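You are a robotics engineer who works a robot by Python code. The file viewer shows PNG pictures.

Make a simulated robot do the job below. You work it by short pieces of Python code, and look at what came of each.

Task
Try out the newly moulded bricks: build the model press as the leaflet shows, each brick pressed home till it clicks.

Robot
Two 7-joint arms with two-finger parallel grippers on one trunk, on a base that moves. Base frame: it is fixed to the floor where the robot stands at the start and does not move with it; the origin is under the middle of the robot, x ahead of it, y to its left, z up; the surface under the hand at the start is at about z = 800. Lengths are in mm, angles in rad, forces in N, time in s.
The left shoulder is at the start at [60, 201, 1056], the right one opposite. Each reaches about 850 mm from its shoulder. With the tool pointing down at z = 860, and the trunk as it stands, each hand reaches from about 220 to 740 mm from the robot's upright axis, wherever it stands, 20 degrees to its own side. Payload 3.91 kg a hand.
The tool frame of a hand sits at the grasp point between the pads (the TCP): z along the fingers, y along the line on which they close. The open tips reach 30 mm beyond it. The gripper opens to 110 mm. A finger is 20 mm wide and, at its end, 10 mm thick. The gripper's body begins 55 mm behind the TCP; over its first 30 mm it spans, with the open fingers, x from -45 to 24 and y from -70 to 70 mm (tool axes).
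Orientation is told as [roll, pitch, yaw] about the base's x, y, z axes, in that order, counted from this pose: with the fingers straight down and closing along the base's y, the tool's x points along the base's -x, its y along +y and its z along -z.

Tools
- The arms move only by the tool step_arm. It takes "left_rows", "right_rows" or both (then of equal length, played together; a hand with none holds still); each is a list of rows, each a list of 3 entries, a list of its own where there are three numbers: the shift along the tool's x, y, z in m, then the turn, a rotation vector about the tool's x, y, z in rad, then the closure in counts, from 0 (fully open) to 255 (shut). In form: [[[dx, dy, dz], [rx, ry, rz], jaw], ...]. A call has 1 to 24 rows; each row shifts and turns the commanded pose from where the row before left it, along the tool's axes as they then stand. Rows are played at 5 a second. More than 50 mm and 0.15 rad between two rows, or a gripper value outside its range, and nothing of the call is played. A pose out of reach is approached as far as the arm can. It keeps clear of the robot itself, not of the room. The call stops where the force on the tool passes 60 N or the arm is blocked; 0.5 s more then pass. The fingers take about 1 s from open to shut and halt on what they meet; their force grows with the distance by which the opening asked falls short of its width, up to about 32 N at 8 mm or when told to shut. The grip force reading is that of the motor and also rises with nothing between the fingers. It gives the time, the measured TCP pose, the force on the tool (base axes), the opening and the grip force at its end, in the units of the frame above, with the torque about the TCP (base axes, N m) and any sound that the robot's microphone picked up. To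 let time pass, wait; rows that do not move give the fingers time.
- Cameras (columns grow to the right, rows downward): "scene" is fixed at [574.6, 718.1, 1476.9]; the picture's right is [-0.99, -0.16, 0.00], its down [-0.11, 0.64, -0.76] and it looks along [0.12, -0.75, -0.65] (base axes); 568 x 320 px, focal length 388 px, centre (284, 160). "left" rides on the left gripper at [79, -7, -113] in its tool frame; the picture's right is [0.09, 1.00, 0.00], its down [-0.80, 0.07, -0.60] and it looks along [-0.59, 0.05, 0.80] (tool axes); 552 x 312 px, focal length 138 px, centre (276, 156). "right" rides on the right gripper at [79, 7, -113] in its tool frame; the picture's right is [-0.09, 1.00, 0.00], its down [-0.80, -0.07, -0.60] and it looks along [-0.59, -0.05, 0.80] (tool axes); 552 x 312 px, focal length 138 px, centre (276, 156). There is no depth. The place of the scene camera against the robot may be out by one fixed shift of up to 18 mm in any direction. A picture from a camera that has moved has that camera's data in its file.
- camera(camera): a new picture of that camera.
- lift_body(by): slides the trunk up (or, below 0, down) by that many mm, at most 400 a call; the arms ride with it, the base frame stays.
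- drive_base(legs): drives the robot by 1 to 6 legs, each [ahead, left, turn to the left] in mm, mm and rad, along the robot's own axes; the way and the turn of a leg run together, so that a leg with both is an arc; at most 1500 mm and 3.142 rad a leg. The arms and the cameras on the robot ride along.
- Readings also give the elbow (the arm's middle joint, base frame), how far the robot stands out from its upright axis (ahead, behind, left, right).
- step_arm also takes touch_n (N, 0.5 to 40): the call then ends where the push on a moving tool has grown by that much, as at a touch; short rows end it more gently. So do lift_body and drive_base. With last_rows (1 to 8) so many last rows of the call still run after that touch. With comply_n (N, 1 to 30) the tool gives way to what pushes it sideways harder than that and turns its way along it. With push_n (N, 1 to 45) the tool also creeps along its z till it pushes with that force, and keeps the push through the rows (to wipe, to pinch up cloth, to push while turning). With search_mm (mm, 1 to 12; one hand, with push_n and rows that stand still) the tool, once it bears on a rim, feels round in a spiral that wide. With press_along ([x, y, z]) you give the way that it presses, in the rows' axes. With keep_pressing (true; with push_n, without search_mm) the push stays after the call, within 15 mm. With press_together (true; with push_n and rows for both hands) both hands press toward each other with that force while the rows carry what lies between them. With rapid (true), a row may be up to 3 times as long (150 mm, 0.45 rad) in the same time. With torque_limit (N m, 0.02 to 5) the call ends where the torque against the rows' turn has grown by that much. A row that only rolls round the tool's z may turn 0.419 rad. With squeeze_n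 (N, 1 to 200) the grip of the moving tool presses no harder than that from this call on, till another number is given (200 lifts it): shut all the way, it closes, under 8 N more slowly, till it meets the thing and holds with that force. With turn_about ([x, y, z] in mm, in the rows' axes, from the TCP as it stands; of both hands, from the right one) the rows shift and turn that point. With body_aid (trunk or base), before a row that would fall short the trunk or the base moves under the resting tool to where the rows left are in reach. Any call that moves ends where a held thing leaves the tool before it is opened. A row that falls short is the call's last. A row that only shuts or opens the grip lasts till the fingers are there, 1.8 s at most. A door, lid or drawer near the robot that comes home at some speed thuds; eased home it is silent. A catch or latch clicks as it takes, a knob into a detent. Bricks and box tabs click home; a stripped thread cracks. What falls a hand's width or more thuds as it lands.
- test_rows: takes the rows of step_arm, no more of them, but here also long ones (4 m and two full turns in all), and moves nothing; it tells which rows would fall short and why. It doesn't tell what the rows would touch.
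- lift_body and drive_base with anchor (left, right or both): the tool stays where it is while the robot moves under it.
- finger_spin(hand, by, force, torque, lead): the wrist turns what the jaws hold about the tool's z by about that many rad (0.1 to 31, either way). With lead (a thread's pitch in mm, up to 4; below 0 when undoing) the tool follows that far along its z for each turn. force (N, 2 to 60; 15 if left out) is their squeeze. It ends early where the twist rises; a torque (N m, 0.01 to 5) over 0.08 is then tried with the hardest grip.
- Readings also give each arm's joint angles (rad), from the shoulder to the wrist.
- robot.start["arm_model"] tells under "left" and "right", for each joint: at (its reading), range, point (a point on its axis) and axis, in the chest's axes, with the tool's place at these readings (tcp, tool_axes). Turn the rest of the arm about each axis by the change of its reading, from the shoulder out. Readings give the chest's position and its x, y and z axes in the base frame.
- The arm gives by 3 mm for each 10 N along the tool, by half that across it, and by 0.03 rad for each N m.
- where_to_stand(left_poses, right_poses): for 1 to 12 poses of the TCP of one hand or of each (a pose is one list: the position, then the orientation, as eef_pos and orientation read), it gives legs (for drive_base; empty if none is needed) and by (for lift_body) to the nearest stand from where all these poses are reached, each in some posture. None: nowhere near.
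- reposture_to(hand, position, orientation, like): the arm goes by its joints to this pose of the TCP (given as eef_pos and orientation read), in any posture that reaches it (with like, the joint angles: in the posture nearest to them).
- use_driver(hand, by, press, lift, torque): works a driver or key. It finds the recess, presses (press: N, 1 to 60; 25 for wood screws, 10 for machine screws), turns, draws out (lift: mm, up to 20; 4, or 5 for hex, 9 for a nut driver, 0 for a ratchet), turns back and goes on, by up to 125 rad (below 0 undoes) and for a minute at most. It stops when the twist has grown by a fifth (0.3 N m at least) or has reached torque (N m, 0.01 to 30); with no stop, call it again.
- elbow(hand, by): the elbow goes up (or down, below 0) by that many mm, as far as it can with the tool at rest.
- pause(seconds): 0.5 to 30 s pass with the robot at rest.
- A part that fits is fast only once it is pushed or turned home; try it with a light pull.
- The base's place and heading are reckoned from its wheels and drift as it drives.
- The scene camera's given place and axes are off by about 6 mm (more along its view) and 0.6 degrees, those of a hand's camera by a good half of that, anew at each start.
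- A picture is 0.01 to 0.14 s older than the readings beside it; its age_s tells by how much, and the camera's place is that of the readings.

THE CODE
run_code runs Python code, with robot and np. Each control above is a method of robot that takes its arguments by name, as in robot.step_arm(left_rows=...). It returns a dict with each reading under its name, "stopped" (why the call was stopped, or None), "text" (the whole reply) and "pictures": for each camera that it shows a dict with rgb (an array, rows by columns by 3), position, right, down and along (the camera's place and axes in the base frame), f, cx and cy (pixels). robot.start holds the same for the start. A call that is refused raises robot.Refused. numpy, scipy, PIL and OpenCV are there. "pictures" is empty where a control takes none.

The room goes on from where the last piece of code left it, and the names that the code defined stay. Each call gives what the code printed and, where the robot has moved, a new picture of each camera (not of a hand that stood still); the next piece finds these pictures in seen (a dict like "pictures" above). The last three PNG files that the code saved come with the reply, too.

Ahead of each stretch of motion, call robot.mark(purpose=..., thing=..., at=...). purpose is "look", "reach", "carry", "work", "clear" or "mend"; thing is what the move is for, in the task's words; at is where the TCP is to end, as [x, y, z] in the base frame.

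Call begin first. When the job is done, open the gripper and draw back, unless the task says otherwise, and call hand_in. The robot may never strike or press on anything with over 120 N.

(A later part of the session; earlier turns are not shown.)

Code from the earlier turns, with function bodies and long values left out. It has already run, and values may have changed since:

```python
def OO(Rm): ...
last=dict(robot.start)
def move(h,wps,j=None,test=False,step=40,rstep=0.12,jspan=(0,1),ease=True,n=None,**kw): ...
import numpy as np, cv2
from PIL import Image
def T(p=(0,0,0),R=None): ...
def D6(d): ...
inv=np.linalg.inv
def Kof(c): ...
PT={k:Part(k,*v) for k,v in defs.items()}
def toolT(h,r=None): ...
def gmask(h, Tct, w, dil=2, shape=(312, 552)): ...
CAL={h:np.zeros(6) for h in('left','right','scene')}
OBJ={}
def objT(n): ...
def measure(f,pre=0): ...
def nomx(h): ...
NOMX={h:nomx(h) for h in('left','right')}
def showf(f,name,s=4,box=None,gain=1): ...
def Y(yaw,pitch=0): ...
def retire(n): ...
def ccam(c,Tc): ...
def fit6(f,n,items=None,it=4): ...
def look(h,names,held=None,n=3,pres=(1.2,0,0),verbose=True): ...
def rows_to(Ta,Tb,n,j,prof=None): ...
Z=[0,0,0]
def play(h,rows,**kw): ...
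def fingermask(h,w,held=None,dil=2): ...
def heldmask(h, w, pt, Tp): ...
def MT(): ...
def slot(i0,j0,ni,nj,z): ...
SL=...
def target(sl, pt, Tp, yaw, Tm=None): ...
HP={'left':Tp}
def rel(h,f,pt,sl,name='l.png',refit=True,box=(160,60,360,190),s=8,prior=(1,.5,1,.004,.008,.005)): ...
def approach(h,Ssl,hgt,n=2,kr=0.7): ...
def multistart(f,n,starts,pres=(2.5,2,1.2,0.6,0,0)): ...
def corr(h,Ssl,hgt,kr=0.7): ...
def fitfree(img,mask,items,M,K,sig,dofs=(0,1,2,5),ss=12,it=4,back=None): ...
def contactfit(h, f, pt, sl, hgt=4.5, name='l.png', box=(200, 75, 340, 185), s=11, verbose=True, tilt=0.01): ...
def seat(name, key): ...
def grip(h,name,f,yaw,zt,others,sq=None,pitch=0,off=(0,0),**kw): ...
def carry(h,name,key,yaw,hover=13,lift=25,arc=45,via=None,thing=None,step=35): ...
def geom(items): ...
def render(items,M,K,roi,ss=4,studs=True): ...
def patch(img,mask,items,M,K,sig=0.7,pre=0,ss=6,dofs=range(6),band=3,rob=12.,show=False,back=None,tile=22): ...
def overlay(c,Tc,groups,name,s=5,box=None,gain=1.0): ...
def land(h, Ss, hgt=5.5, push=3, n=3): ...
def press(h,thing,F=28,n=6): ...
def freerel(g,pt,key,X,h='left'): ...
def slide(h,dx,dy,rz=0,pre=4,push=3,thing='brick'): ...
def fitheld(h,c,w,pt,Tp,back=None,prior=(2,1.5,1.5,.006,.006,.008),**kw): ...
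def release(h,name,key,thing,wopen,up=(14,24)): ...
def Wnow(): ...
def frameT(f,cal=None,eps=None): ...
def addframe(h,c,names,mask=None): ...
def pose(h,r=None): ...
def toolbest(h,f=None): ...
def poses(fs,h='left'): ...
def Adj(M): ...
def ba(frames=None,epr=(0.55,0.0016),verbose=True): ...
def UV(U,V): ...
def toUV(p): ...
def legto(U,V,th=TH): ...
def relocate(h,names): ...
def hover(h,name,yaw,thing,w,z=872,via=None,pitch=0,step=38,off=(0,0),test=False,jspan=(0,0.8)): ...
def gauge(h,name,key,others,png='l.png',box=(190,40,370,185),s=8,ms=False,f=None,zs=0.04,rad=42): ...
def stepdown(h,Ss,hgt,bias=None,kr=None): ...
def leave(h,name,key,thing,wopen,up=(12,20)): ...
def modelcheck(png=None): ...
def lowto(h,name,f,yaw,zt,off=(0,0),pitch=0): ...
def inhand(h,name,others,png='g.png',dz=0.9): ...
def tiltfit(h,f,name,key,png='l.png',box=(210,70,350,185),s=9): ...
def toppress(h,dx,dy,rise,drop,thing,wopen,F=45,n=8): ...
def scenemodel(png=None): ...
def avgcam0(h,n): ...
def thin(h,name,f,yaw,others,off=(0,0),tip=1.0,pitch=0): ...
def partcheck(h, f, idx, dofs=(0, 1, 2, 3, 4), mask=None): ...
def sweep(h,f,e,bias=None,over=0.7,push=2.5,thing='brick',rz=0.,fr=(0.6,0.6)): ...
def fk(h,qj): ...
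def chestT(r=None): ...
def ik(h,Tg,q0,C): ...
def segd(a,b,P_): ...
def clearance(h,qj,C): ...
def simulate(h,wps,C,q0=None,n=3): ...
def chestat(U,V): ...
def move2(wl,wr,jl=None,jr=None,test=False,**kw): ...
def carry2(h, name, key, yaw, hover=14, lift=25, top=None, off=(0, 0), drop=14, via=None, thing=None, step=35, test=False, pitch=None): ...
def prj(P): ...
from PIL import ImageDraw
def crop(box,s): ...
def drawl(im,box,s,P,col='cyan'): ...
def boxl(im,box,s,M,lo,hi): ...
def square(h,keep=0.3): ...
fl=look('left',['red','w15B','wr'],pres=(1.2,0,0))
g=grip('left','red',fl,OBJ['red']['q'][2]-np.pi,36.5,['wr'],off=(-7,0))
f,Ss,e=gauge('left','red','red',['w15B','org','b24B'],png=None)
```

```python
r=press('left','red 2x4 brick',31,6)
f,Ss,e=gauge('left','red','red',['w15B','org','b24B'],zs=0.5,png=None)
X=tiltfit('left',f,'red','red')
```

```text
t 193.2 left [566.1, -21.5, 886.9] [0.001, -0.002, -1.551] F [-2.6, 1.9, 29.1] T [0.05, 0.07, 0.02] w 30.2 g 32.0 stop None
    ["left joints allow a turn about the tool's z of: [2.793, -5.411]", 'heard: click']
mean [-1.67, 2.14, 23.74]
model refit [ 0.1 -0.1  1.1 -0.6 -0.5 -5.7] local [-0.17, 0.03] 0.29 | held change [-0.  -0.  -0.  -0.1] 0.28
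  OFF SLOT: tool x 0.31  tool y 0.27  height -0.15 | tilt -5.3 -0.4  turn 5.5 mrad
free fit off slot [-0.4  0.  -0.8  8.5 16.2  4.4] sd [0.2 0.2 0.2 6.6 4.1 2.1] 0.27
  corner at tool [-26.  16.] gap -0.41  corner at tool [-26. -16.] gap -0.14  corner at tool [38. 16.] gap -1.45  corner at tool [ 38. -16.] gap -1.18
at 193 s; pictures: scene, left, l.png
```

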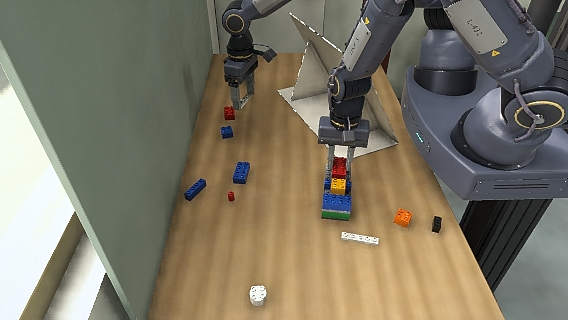

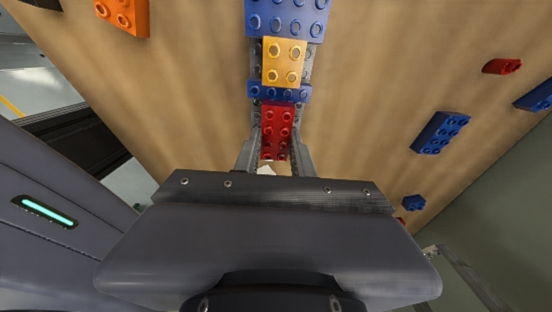

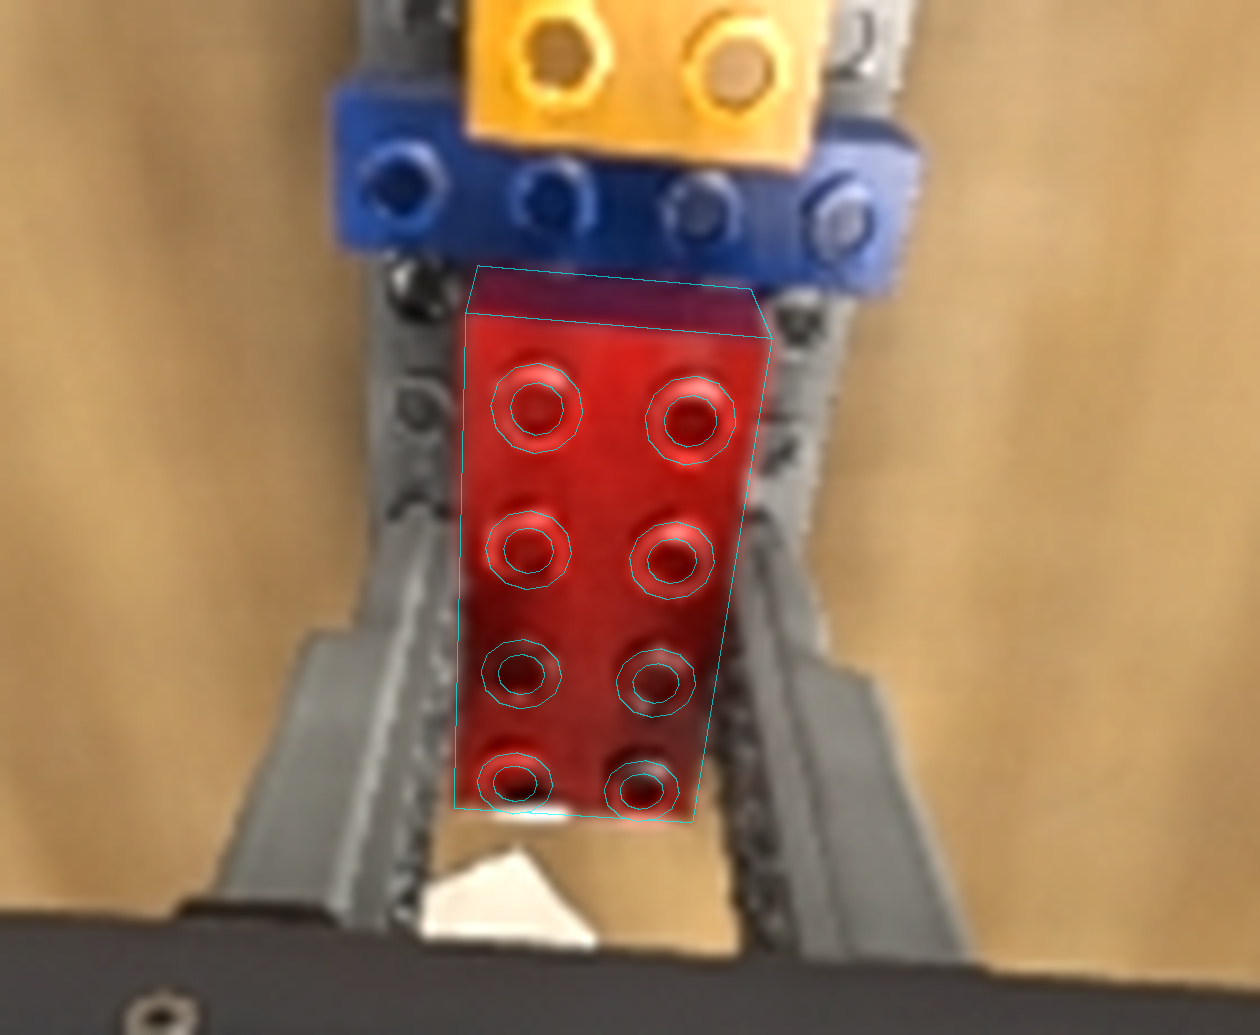

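```python
r=leave('left','red','red','red 2x4 brick',44,up=(12,16))
r=hover('left','b24B',OBJ['b24B']['q'][2]-np.pi/2,'blue 2x4 brick',82,z=868,via=[((660,-12,918),Y(-1.0))],jspan=(0.15,0.85))
fl=look('left',['b24B','b14A','rr','sb'],pres=(1.2,0,0))
showf(fl,'l.png',3,(60,0,500,220))
scenemodel('s.png')
print({k:OBJ[k]['q'].round(2).tolist() for k in ['base','b14A','rr','b24B']})
```

```text
t 194.7 left [566.8, -21.0, 918.0] [0.001, -0.002, -1.551] F [0.1, 0.2, 0.0] T [-0.03, 0.02, -0.01] w 44.4 g 0.0 stop None
    ["left joints allow a turn about the tool's z of: [2.618, -5.236]"]
t 198.4 left [815.9, -17.8, 868.0] [-0.001, 0.002, 0.039] F [-0.1, -0.3, 0.6] T [0.02, -0.02, 0.0] w 82.5 g 0.1 stop None
    ["left joints allow a turn about the tool's z of: [3.491, -3.142]"]
cal [ 1.   1.8  1.4  1.3 -0.  -1.4] [ 2.8 -1.   2.  -2.   4.6 -6.1] TZ 799.72 drift [ 0.3  1.4  0.  -0.3 -0.1  5.7] chi2 3.7 39.3
eps [-0.5  0.6 -0.4  0.7 -0.2 -1.9] {'b24B': 0.14, 'b14A': 0.17, 'rr': 0.18, 'sb': 0.19}
model in scene picture [566.654, 20.09, 1.6] moved [1.057, -0.119, -0.003] cost 0.57
{'base': [566.65, 20.09, 1.6], 'b14A': [912.42, 67.6, 1.22], 'rr': [818.41, 76.37, -3.27], 'b24B': [815.24, -11.95, 1.62]}
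at 198 s; pictures: scene, left, l.png, s.png
```

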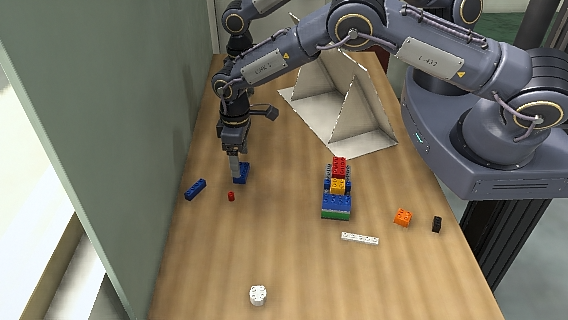

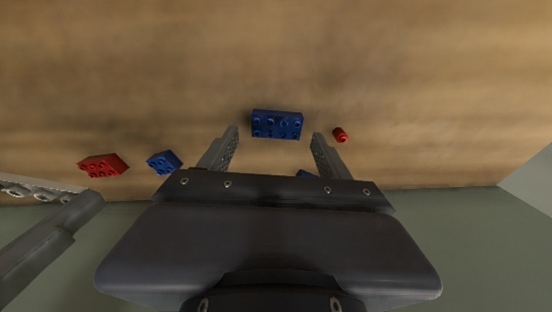

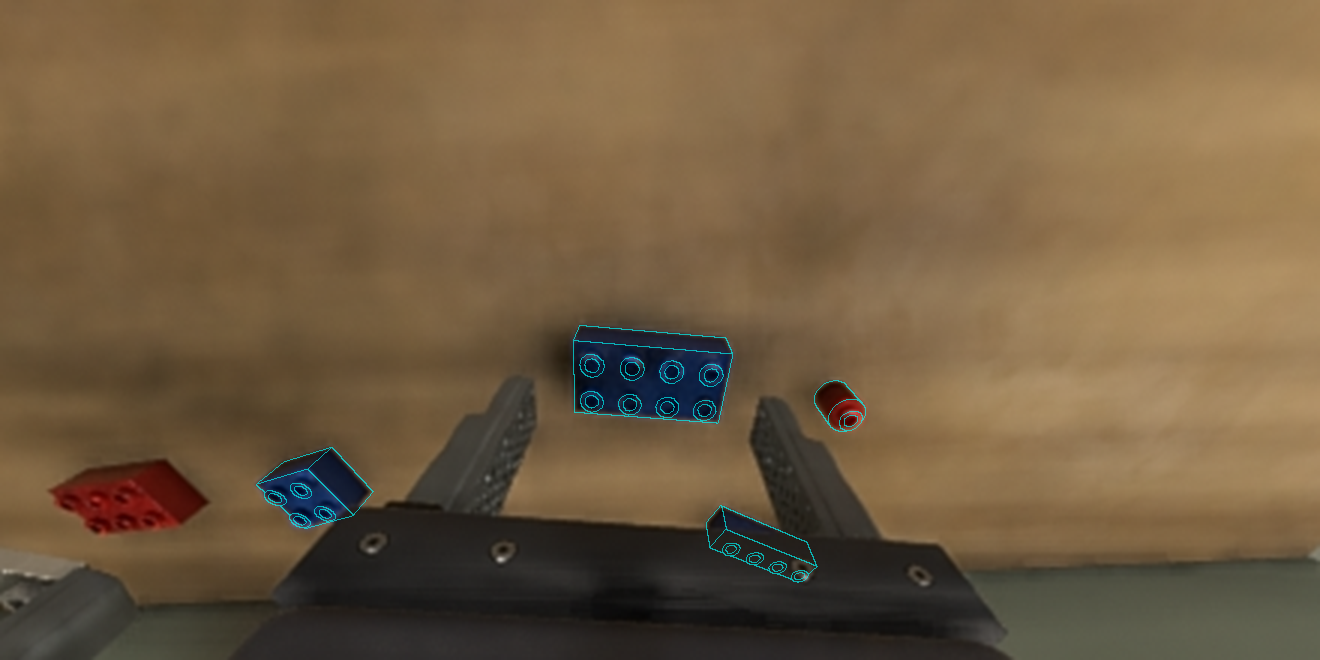

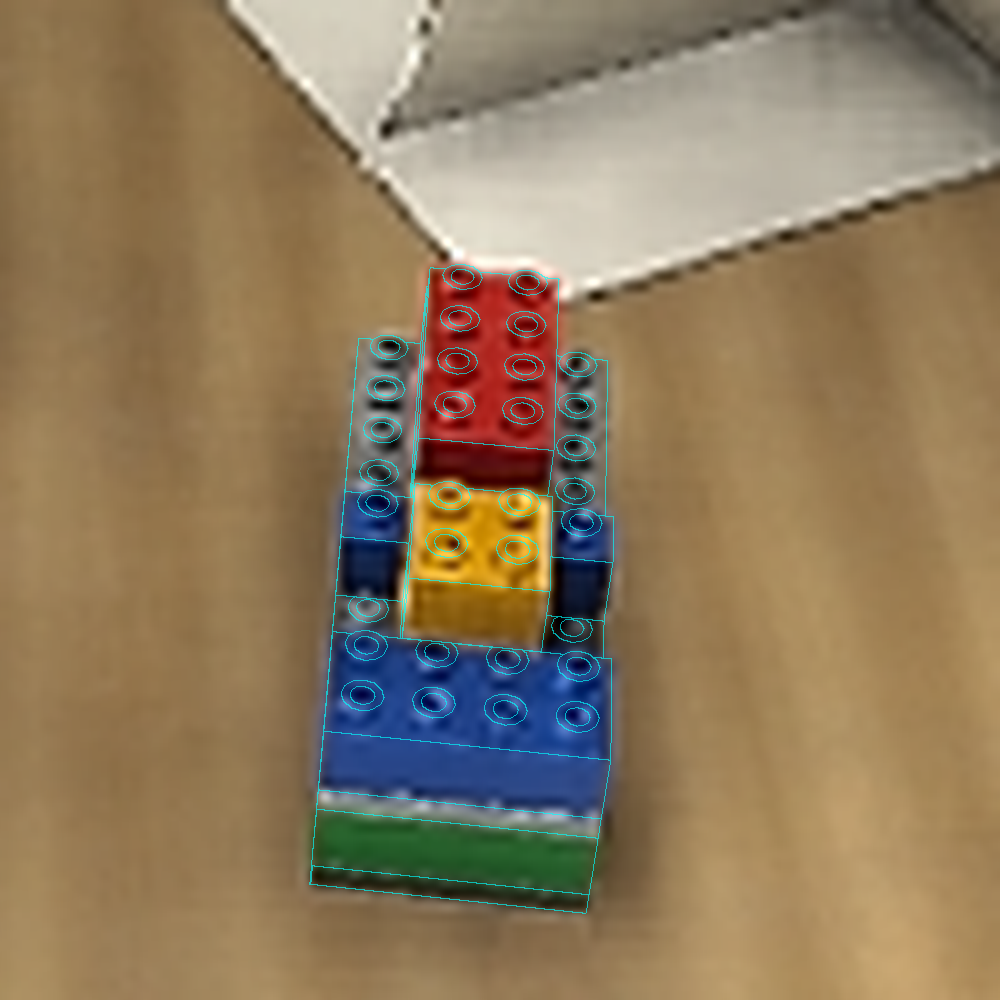

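```python
robot.mark(purpose='reach',thing='blue 2x4 brick',at=[815,-12,836])
g=grip('left','b24B',fl,OBJ['b24B']['q'][2]-np.pi/2,36.5,['rr','sb'])
assert 60<last['left_width']<65
square('left')
r=carry2('left','b24B','b24hi',-1.54,hover=10.5,off=(3,0),drop=20,lift=28,via=[((690,62,916),Y(-0.85))],thing='blue 2x4 brick')
f,Ss,e=gauge('left','b24B','b24hi',['w15B','org','blk'])
```

```text
t 200.7 left [814.4, -18.1, 837.5] [0.002, -0.002, 0.047] F [-0.1, -0.1, -0.4] T [0.01, -0.02, 0.01] w 62.4 g 31.6 stop None
    ["left joints allow a turn about the tool's z of: [3.491, -3.142]"]
held b24B in tool [0.36, 0.44, 36.33] turn 1.570 cost 0.10 tool z 836.9 | free fit [-0.6, 0.61, 38.11] sd z 0.29
target [564.3  83.7 887.2] [    0.7    -1.9 -1541.9]
t 204.4 left [561.9, 81.1, 895.0] [0.001, -0.007, -1.552] F [0.2, 0.0, 0.6] T [0.03, 0.0, 0.01] w 62.4 g 32.1 stop None
    ["left joints allow a turn about the tool's z of: [2.443, -5.76]"]
model refit [-0.1 -0.   0.1 -0.3 -0.6  0.3] local [0.03, 0.0] 0.36 | held change [ 0.2 -0.1 -0.   7.3] 0.25
  OFF SLOT: tool x 2.44  tool y -3.09  height 8.78 | tilt -7.1 0.7  turn 3.7 mrad
at 204 s; pictures: scene, left, g.png, l.png
```

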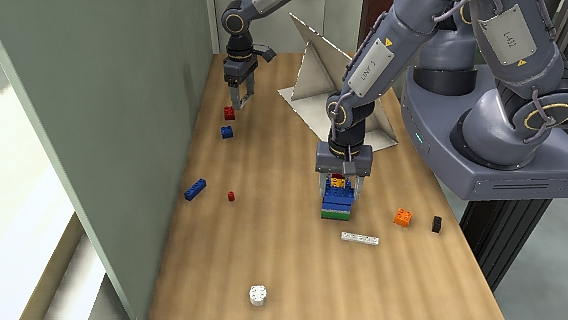

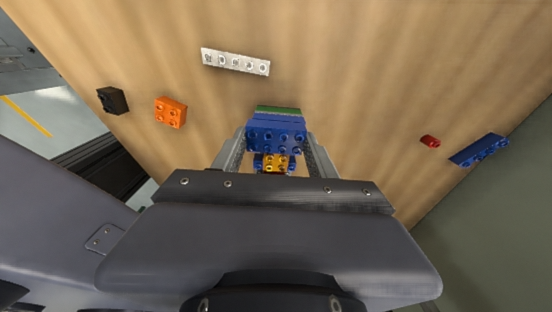

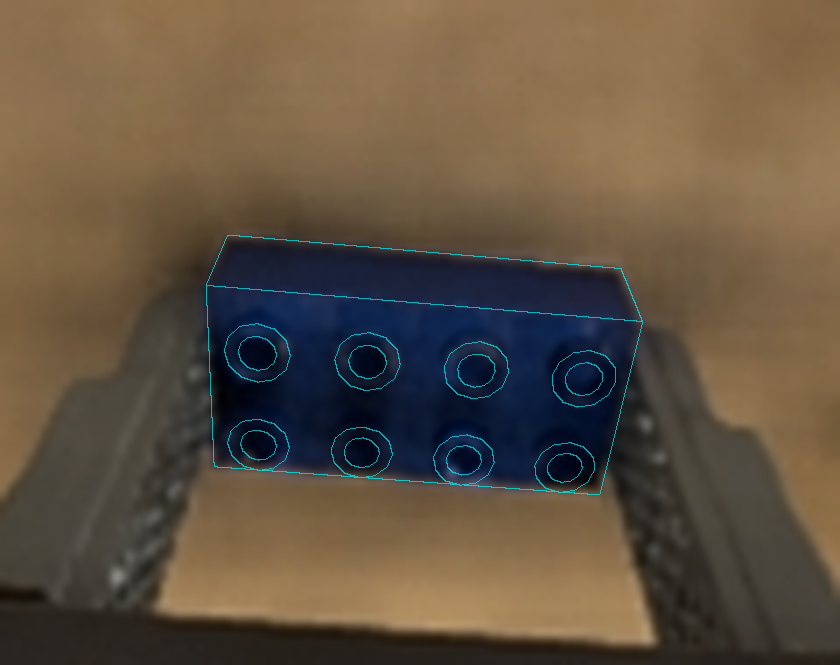

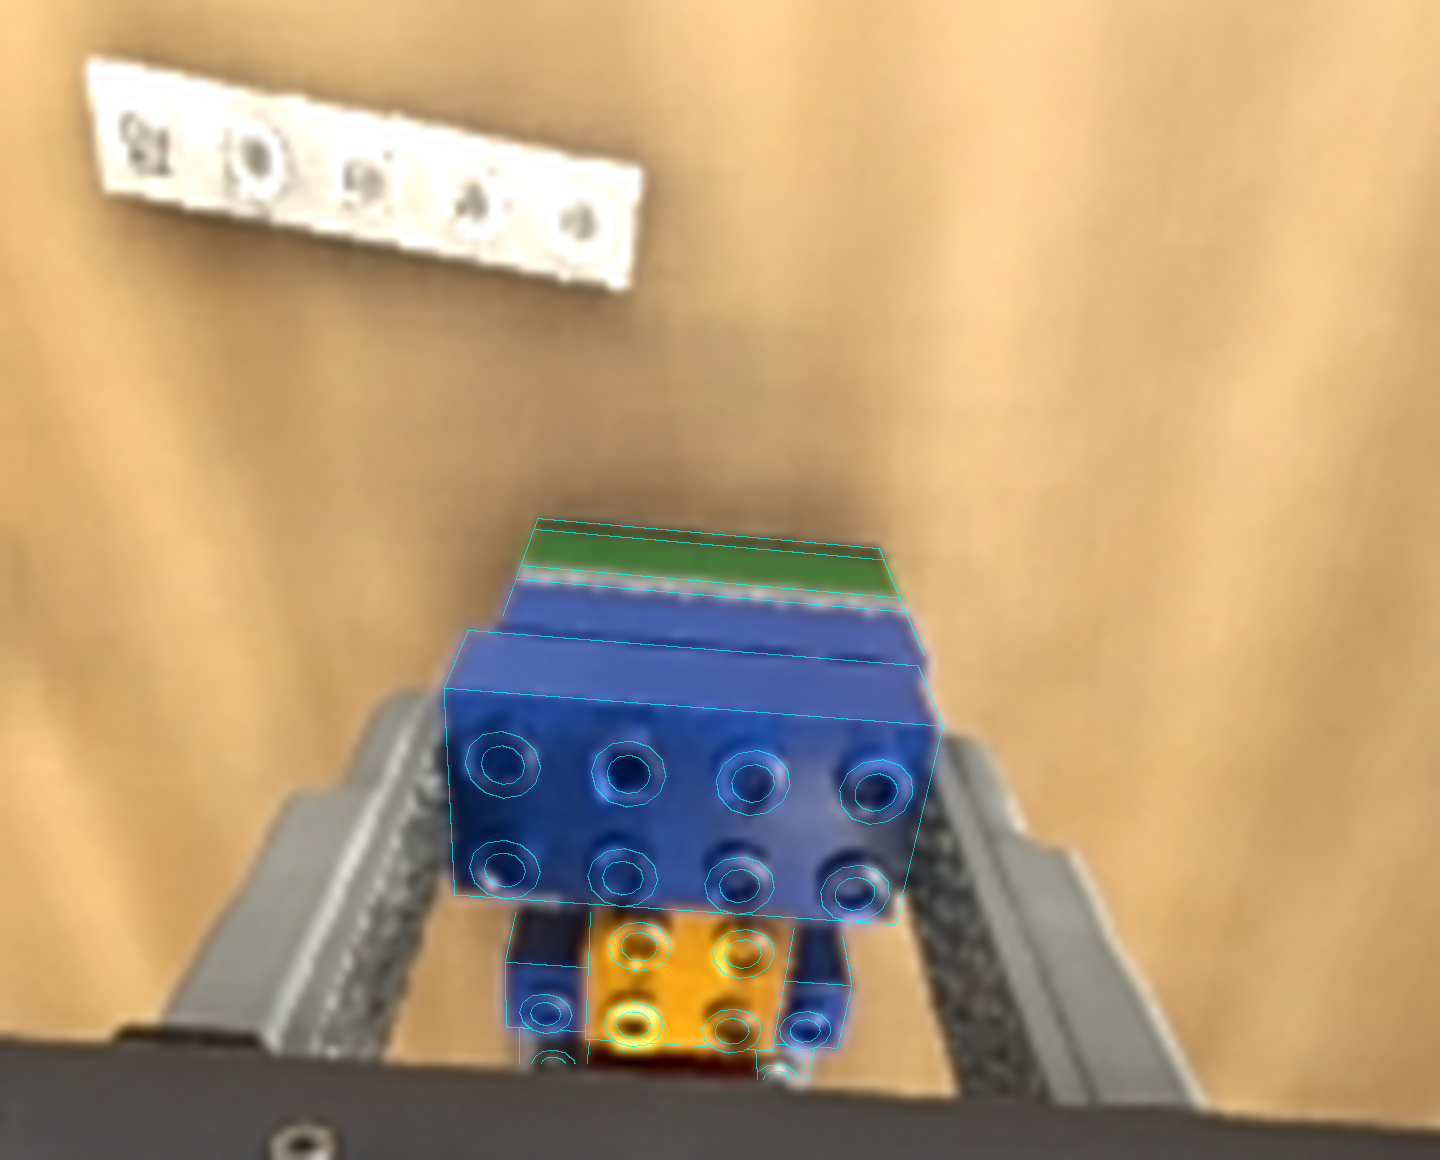

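```python
r=sweep('left',f,e,thing='blue 2x4 brick',over=0.4,fr=(0.6,0.6))
square('left')
f,Ss,e=gauge('left','b24B','b24hi',['w15B','org','blk'],png=None)
```

```text
t 206.4 left [565.9, 79.2, 893.0] [0.0, -0.006, -1.548] F [0.3, 1.8, 2.2] T [0.0, 0.03, -0.04] w 62.4 g 32.1 stop None
    ["left joints allow a turn about the tool's z of: [2.443, -5.76]"]
model refit [-0.2 -0.   0.1  0.2 -0.6  1.8] local [0.02, 0.01] 0.31 | held change [-0.   0.1 -0.   2.4] 0.23
  OFF SLOT: tool x 0.41  tool y 0.48  height 4.53 | tilt -4.6 1.1  turn -0.7 mrad
at 206 s; pictures: scene, left
```

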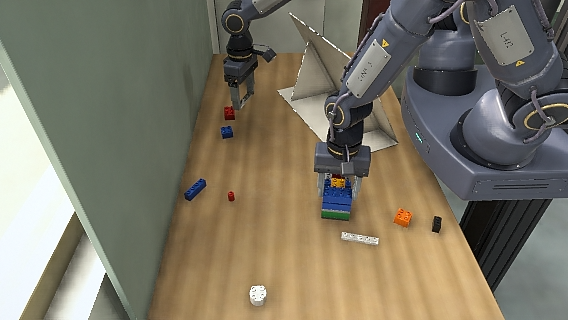

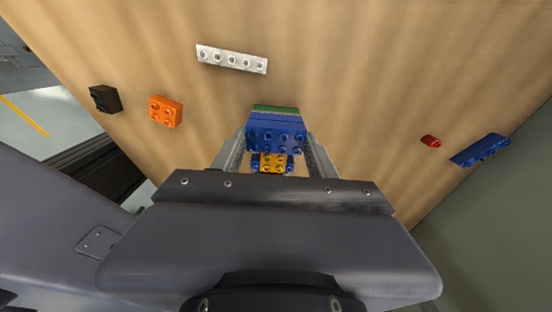

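```python
r=play('left',[[[-0.0005,-0.0002,0],Z,255],[[-0.0004,-0.0002,0],Z,255],[Z,Z,255]],push_n=2.5)
square('left')
f,Ss,e=gauge('left','b24B','b24hi',['w15B','org','blk'],png=None)
```

```text
t 207.2 left [565.4, 78.8, 891.3] [-0.001, -0.004, -1.549] F [0.2, 0.9, 2.2] T [0.06, 0.03, -0.02] w 62.4 g 32.3 stop None
    ["left joints allow a turn about the tool's z of: [2.443, -5.76]"]
model refit [-0.5 -0.4  0.1  0.2 -0.3  2.3] local [0.02, 0.0] 0.31 | held change [-0.   0.  -0.   3.8] 0.23
  OFF SLOT: tool x 0.52  tool y 0.44  height 4.72 | tilt -4.3 1.2  turn 0.7 mrad
at 207 s; pictures: scene
```

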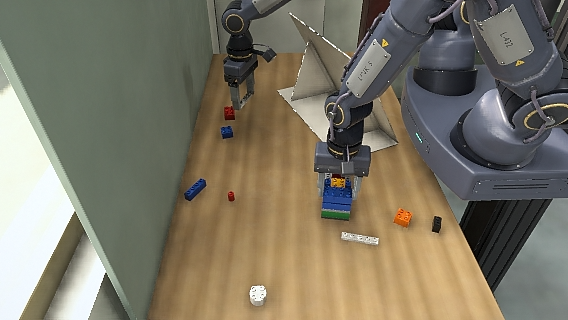

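```python
X=tiltfit('left',f,'b24B','b24hi',box=(220,90,330,180),s=12)
print((frameT(f)@inv(NOMX['left']@D6(CAL['left'])))[:3,3],(frameT(g)@inv(NOMX['left']@D6(CAL['left'])))[:3,3])
```

```text
free fit off slot [  0.5  -0.    3.9 -12.6   1.8   0.7] sd [0.1 0.2 0.2 5.8 6.1 3.7] 0.22
  corner at tool [-16. -31.] gap 4.20  corner at tool [ 16. -31.] gap 3.79  corner at tool [-16.  33.] gap 4.08  corner at tool [16. 33.] gap 3.68
[564.9  83.6 892.1] [815.6 -12.5 836.9]
at 207 s; pictures: l.png
```

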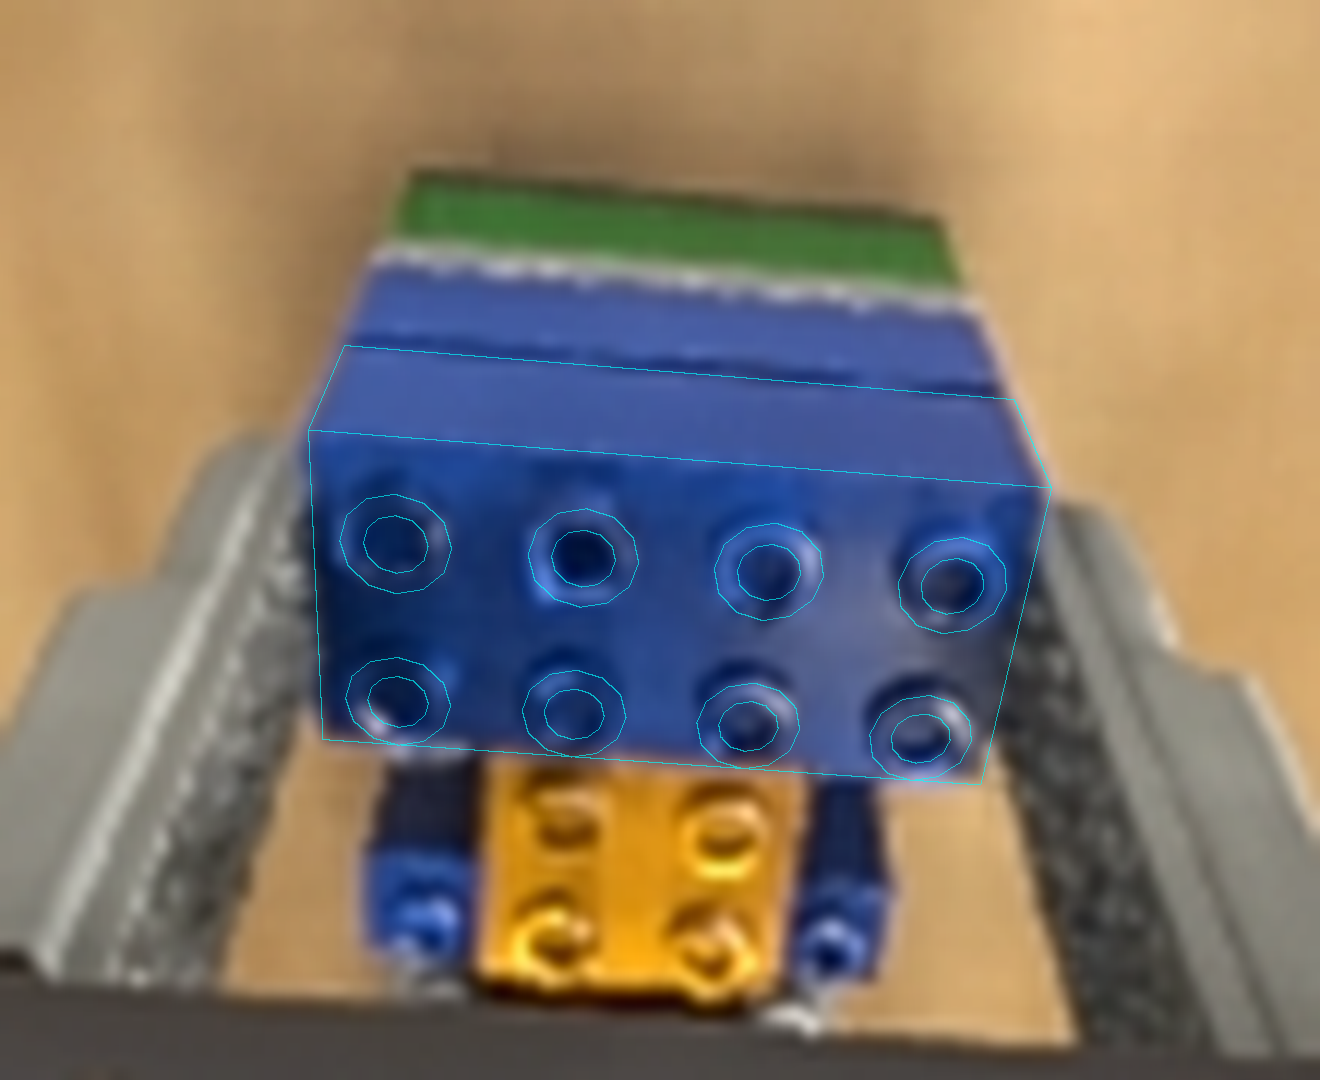

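```python
r=press('left','blue 2x4 brick',34,6)
f,Ss,e=gauge('left','b24B','b24hi',['w15B','org','blk'],zs=0.5,png=None)
```

```text
t 208.6 left [565.6, 78.0, 887.8] [0.004, -0.003, -1.551] F [-1.5, 5.4, 35.9] T [0.08, 0.22, 0.03] w 62.4 g 31.6 stop None
    ["left joints allow a turn about the tool's z of: [2.443, -5.76]", 'heard: click']
mean [-1.61, 3.86, 25.07]
model refit [-0.4 -0.5  0.2 -0.3 -0.7  2.1] local [0.01, -0.03] 0.3 | held change [ 0.  -0.4 -0.4  1.9] 0.21
  OFF SLOT: tool x 0.30  tool y 0.48  height 0.84 | tilt 0.2 -1.1  turn 3.5 mrad
at 209 s; pictures: scene, left
```

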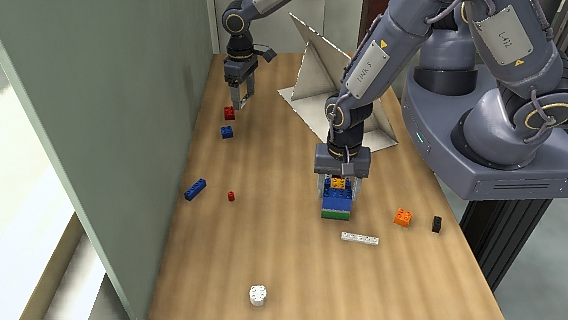

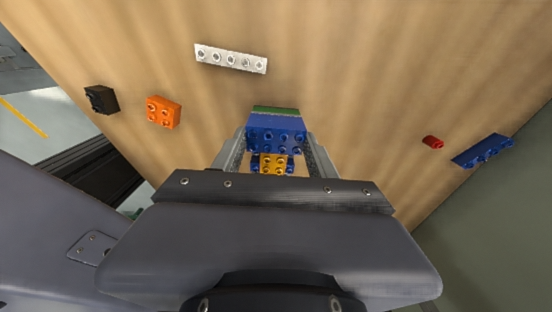

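```python
import itertools
def wallgap(M,w):
    P=[]
    for (x,y,zs) in ((10,w/2+10,(30,8)),(12,w/2+17,(8,-55)),(23,58,(-55,-105))):
        P+=[(a*x,b*y,z) for a in(-1,1) for b in(-1,1) for z in zs]
    P+=[(-45,b*17,z) for b in(-1,1) for z in(-55,-100)]
    P+=[(r*np.cos(t),r*np.sin(t),z) for r,z in((42,-110),(42,-160),(58,-215)) for t in np.linspace(0,6.28,16)]
    W=(M@np.c_[np.array(P),np.ones(len(P))].T).T; U=np.array([toUV(p)[0] for p in W]); i=U.argmax(); return round(660-U[i],1),np.round(P[i]).tolist()
q=OBJ['b14A']['q']
for pitch in (-0.2,-0.26,-0.32,-0.4):
    Rg=Y(q[2]-np.pi/2,pitch); pg=np.array([q[0],q[1],836.2])-(Rg[:,2]*25-np.array([0,0,-25.]))
    print(pitch,pg.round(1),wallgap(T(pg,Rg),76))
    p0,Ra=pose('left')
    rows=[]
    cur=T(p0,Ra)
    for M in (T(p0+[0,0,30],Ra),T(pg+[0,0,32],Rg),T(pg,Rg)):
        rows+=rows_to(cur,M,1,80); cur=M
    print(robot.test_rows(left_rows=rows)['text'])
    simulate('left',[(p0+[0,0,30],Ra),((pg+p0)/2+[0,0,50],Y(-0.9,pitch/2)),(pg+[0,0,32],Rg),(pg,Rg)],chestT(),n=1)
```

```text
-0.2 [907.7  69.4 835.7] (np.float64(5.3), [-23, 58, -55])
every row is in reach
[565.  83. 918.] err 0.0 stand wrist 168, wall body 289, elbow [ 437.  176. 1392.] [-0.03, 0.68, 0.05, 2.11, -0.83, 0.52, -0.92]
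[737.  76. 912.] err 0.1 stand body 219, wall body 124, elbow [ 506.  161. 1328.] [-0.04, 0.97, 0.08, 1.47, -0.5, 0.74, -0.65]
[908.  69. 868.] err 0.0 stand upper 188, wall body -18, elbow [ 578.   98. 1178.] [-0.09, 1.5, 0.02, 0.5, -0.33, 1.02, -0.33]
[908.  69. 836.] err 0.0 stand upper 178, wall body -18, elbow [ 580.   94. 1152.] [-0.07, 1.57, 0.02, 0.43, -0.33, 1.0, -0.35]
-0.26 [906.4  69.9 835.4] (np.float64(6.4), [-12.0, 55.0, 8.0])
every row is in reach
[565.  83. 918.] err 0.0 stand wrist 168, wall body 289, elbow [ 437.  176. 1392.] [-0.03, 0.68, 0.05, 2.11, -0.83, 0.52, -0.92]
[736.  76. 912.] err 0.0 stand body 219, wall body 126, elbow [ 503.  167. 1329.] [-0.02, 0.96, 0.09, 1.49, -0.49, 0.71, -0.67]
[906.  70. 867.] err 0.2 stand upper 200, wall body -13, elbow [ 574.  108. 1196.] [-0.08, 1.44, 0.03, 0.63, -0.32, 0.89, -0.33]
[906.  70. 835.] err 0.0 stand upper 191, wall body -13, elbow [ 577.  106. 1171.] [-0.06, 1.51, 0.03, 0.58, -0.33, 0.87, -0.34]
-0.32 [905.   70.4 834.9] (np.float64(6.8), [-10.0, 48.0, 30.0])
every row is in reach
[565.  83. 918.] err 0.0 stand wrist 168, wall body 289, elbow [ 437.  176. 1392.] [-0.03, 0.68, 0.05, 2.11, -0.83, 0.52, -0.92]
[735.  77. 911.] err 0.0 stand body 219, wall body 128, elbow [ 500.  173. 1329.] [0.01, 0.95, 0.1, 1.51, -0.48, 0.68, -0.68]
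[905.  70. 867.] err 0.0 stand upper 210, wall body -8, elbow [ 570.  118. 1208.] [-0.06, 1.39, 0.03, 0.73, -0.32, 0.78, -0.33]
[905.  70. 835.] err 0.0 stand upper 201, wall body -8, elbow [ 574.  116. 1184.] [-0.05, 1.46, 0.03, 0.69, -0.32, 0.75, -0.34]
-0.4 [903.3  71.  834.2] (np.float64(6.7), [-10.0, 48.0, 30.0])
every row is in reach
[565.  83. 918.] err 0.0 stand wrist 168, wall body 289, elbow [ 437.  176. 1392.] [-0.03, 0.68, 0.05, 2.11, -0.83, 0.52, -0.92]
[734.  77. 911.] err 0.0 stand body 220, wall body 130, elbow [ 496.  181. 1329.] [0.04, 0.94, 0.12, 1.53, -0.47, 0.64, -0.71]
[903.  71. 866.] err 0.0 stand upper 220, wall body -2, elbow [ 565.  129. 1219.] [-0.04, 1.35, 0.04, 0.85, -0.31, 0.63, -0.34]
[903.  71. 834.] err 0.0 stand upper 212, wall body -2, elbow [ 570.  128. 1196.] [-0.02, 1.42, 0.04, 0.81, -0.31, 0.6, -0.36]
at 209 s; pictures: scene
```

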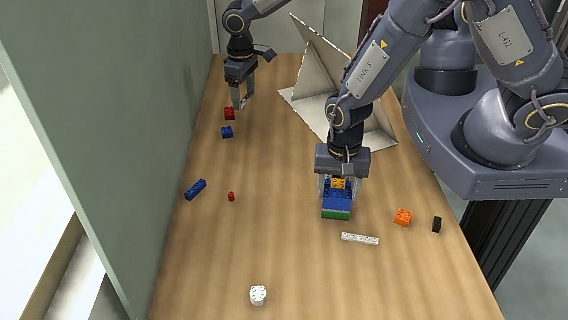

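```python
r=leave('left','b24B','b24hi','blue 2x4 brick',76,up=(12,16))
PL=-0.3
r=hover('left','b14A',OBJ['b14A']['q'][2]-np.pi/2,'blue 1x4 brick',76,z=868,via=[((680,80,918),Y(-0.95,-0.12))],pitch=PL,off=(16,0))
fl=look('left',['b14A','rr','sb','wr'],pres=(1.2,0,0))
showf(fl,'l.png',4,(120,30,440,210))
def hp_prj(f,P):
    X=(inv(frameT(f))@np.c_[P,np.ones(len(P))].T).T[:,:3]; K=Kof(f['c']); return np.c_[K[1]+K[0]*X[:,0]/X[:,2],K[2]+K[0]*X[:,1]/X[:,2]]
im=Image.fromarray(fl['c']['rgb']).resize((552*3,312*3),Image.BICUBIC); d=ImageDraw.Draw(im)
for U,col in((660,'cyan'),(670,'red')):
    uv=hp_prj(fl,np.array([np.r_[UV(U,V),799.7] for V in np.linspace(-500,250,30)]))*3; d.line([tuple(x) for x in uv],fill=col)
im.save('w.png')
scenemodel()
print({k:OBJ[k]['q'].round(2).tolist() for k in ['base','b14A','rr']})
```

```text
t 210.3 left [563.3, 78.8, 919.1] [0.002, -0.003, -1.551] F [-0.2, 0.0, -0.2] T [-0.01, 0.01, -0.02] w 76.4 g 0.0 stop None
    ["left joints allow a turn about the tool's z of: [2.443, -5.585]"]
t 213.2 left [892.2, 65.8, 870.4] [-0.001, -0.303, -0.36] F [-0.5, -0.1, -0.4] T [-0.02, -0.01, -0.01] w 76.4 g 0.1 stop None
    ["left joints allow a turn about the tool's z of: [2.967, -3.665]"]
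cal [ 0.9  1.7  1.6  1.3  0.1 -1.6] [ 2.7 -1.2  2.2 -2.   4.7 -6.2] TZ 799.55 drift [ 0.2  1.5  0.2 -0.2 -0.   5.8] chi2 3.8 39.9
eps [-0.   0.7  0.9 -0.3  2.1  0.5] {'b14A': 0.14, 'rr': 0.34, 'sb': 0.3}
model in scene picture [565.933, 18.099, 1.596] moved [-0.788, -1.624, -0.005] cost 0.54
{'base': [565.93, 18.1, 1.6], 'b14A': [912.52, 67.75, 1.22], 'rr': [818.37, 76.44, -3.27]}
at 213 s; pictures: scene, left, l.png, w.png
```

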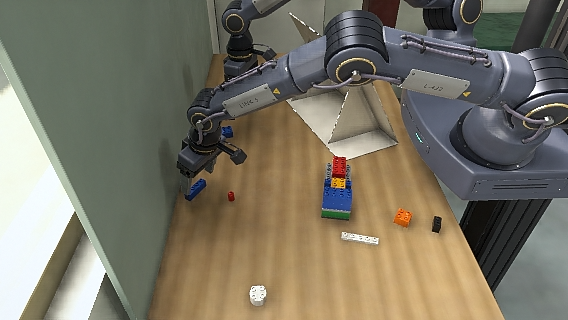

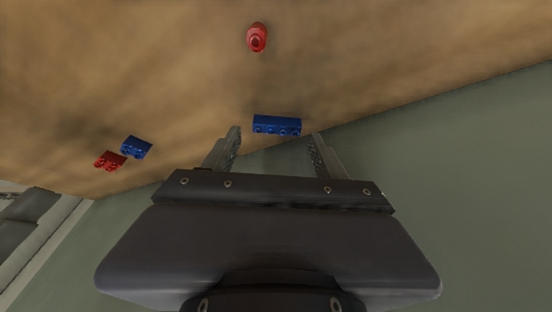

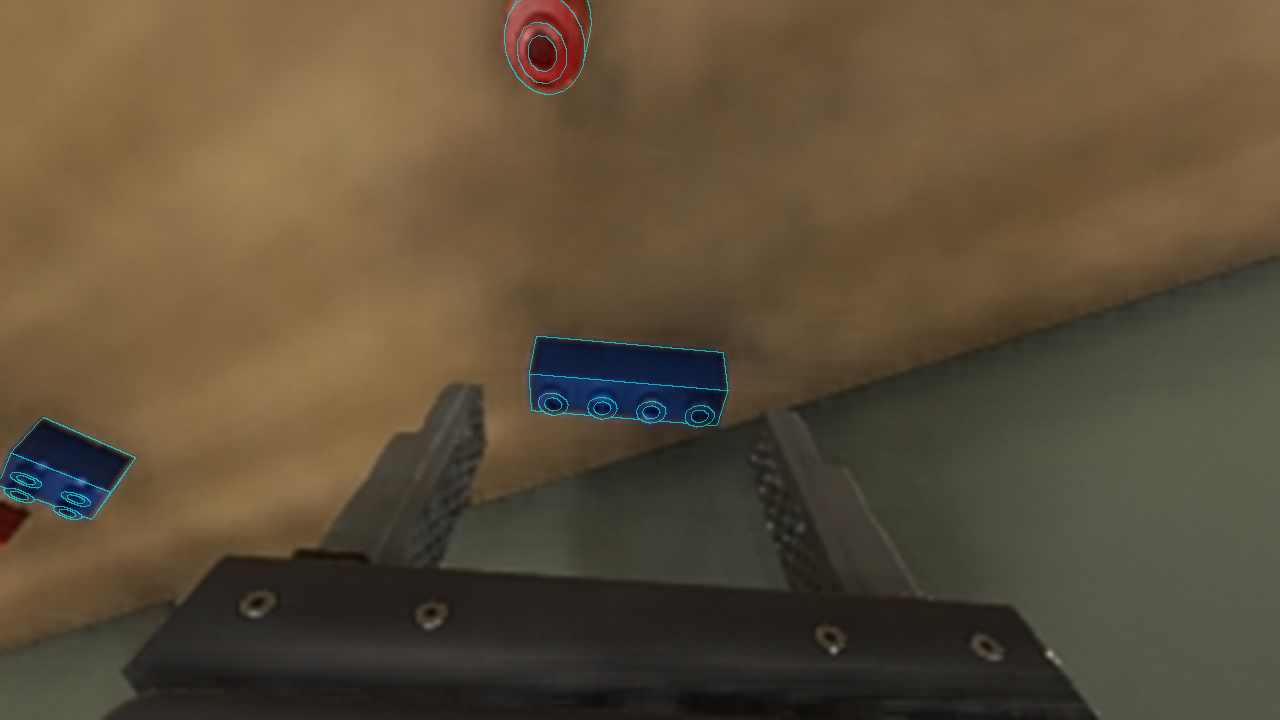

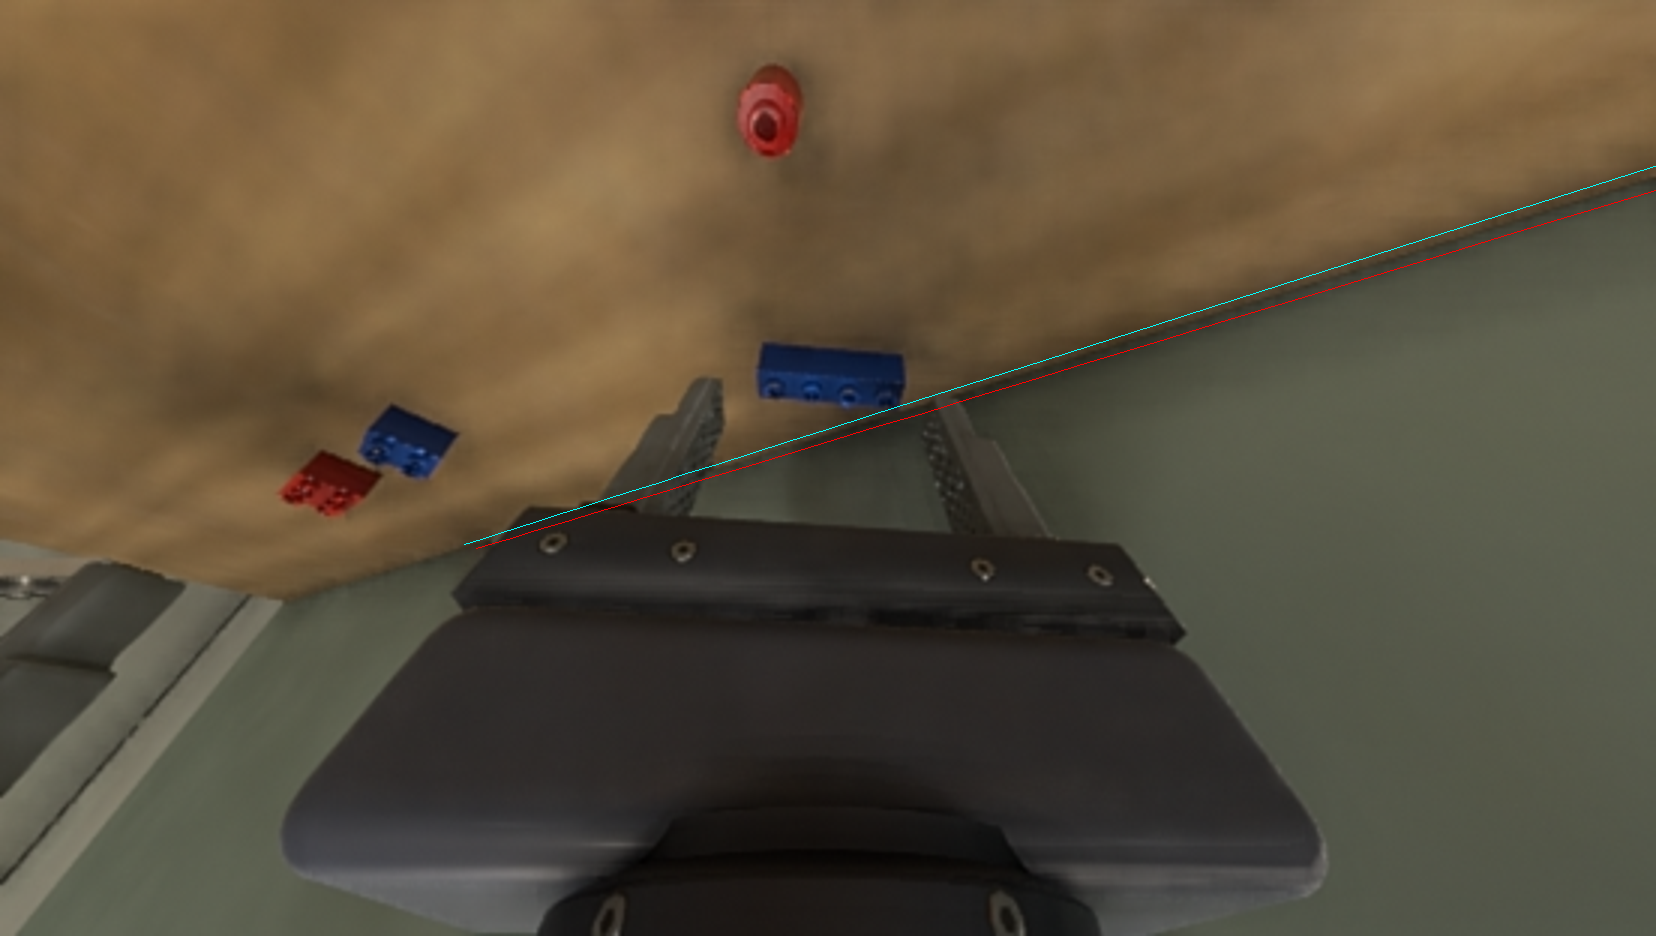

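```python
robot.mark(purpose='reach',thing='blue 1x4 brick',at=[905,70,835])
g=grip('left','b14A',fl,OBJ['b14A']['q'][2]-np.pi/2,36.5,['rr','sb'],pitch=PL,off=(0.5,0))
print(HP['left'])
Tt=target(SL['b14hi'],PT['b14A'],HP['left'],-1.54); print(Tt[:3,3],OO(Tt[:3,:3]))
```

```text
t 215.2 left [904.2, 64.2, 832.0] [-0.002, -0.293, -0.352] F [0.0, -0.1, 0.4] T [0.02, 0.0, 0.01] w 63.1 g 32.4 stop None
    ["left joints allow a turn about the tool's z of: [2.793, -3.665]"]
held b14A in tool [3.45, 0.43, 30.56] turn 1.583 cost 0.12 tool z 830.7 | free fit [1.73, 0.3, 33.63] sd z 0.41
[[-0.   1.  -0.3  3.5]
 [ 1.   0.  -0.   0.4]
 [ 0.  -0.3 -1.  30.6]
 [ 0.   0.   0.   1. ]]
[565.2  31.6 881. ] [-0.  -0.3 -1.5]
at 215 s; pictures: scene, left, g.png
```

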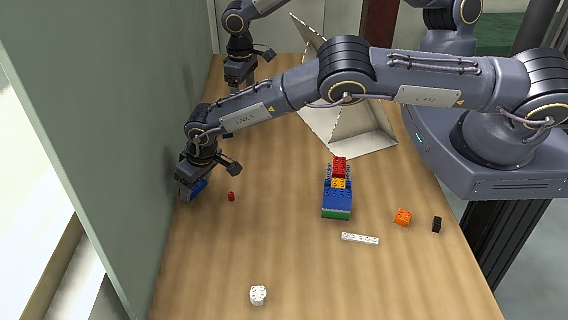

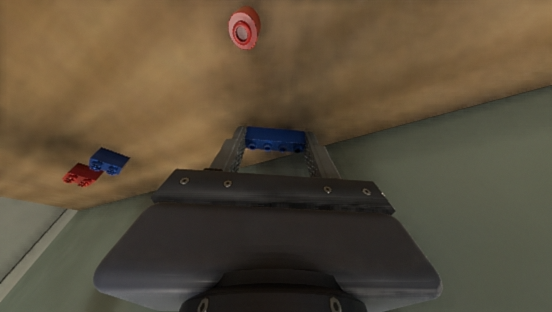

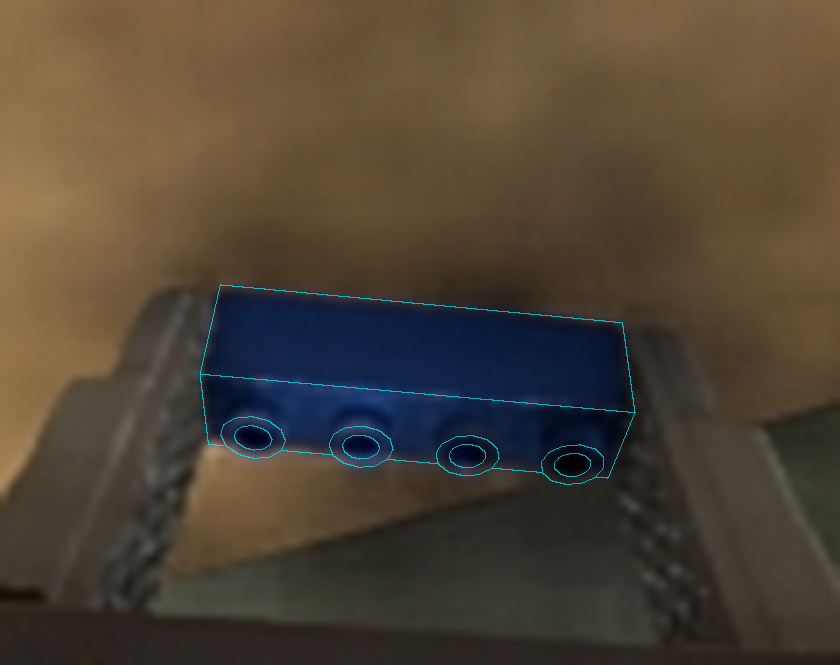

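```python
X=HP['left'].copy(); X[:3,3]=[2.42,0.35,32.4]; HP['left']=X; square('left')
p0,Ra=pose('left')
def carry3(h,name,key,yaw,wps,hover,off=(0,0),drop=12,thing=None,step=35):
    Tt=target(SL[key],PT[name],HP[h],yaw); Rb=Tt[:3,:3]; pb=Tt[:3,3]+[0,0,hover]+Y(yaw)@[off[0],off[1],0]
    print('target',Tt[:3,3],OO(Rb)*1e3)
    robot.mark(purpose='carry',thing=thing or name,at=Tt[:3,3].round().tolist())
    return move(h,wps+([(pb+[0,0,drop],Rb)] if drop else [])+[(pb,Rb)],step=step,rstep=0.13)
r=carry3('left','b14A','b14hi',-1.54,[(p0+[-10,2,28],Ra),((720,45,922),Y(-1.05,PL))],hover=27,drop=10,thing='blue 1x4 brick')
f,Ss,e=gauge('left','b14A','b14hi',['w15B','org','blk'])
X=tiltfit('left',f,'b14A','b14hi',png='t.png',box=(220,90,330,180),s=12)
```

```text
target [565.2  33.2 882.5] [    0.1  -294.2 -1542.4]
t 218.2 left [565.3, 33.4, 907.7] [0.005, -0.294, -1.554] F [0.0, 0.3, 0.9] T [-0.03, 0.02, 0.01] w 63.1 g 32.5 stop None
    ["left joints allow a turn about the tool's z of: [2.269, -5.76]"]
model refit [ 0.8 -0.4  0.5  1.2  0.2 -2.1] local [-0.08, -0.06] 0.24 | held change [ 0.2 -0.  -0.   6.4] 0.29
  OFF SLOT: tool x 2.82  tool y -0.44  height 24.95 | tilt -1.9 -5.4  turn 2.9 mrad
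free fit off slot [ -0.2   1.9  24.5 -46.1  -8.2  -0.5] sd [0.2 0.3 0.3 7.5 9.6 9.1] 0.26
  corner at tool [ -6. -31.] gap 24.61  corner at tool [  9. -31.] gap 23.87  corner at tool [-6. 33.] gap 25.14  corner at tool [ 9. 33.] gap 24.40
at 218 s; pictures: scene, left, l.png, t.png
```

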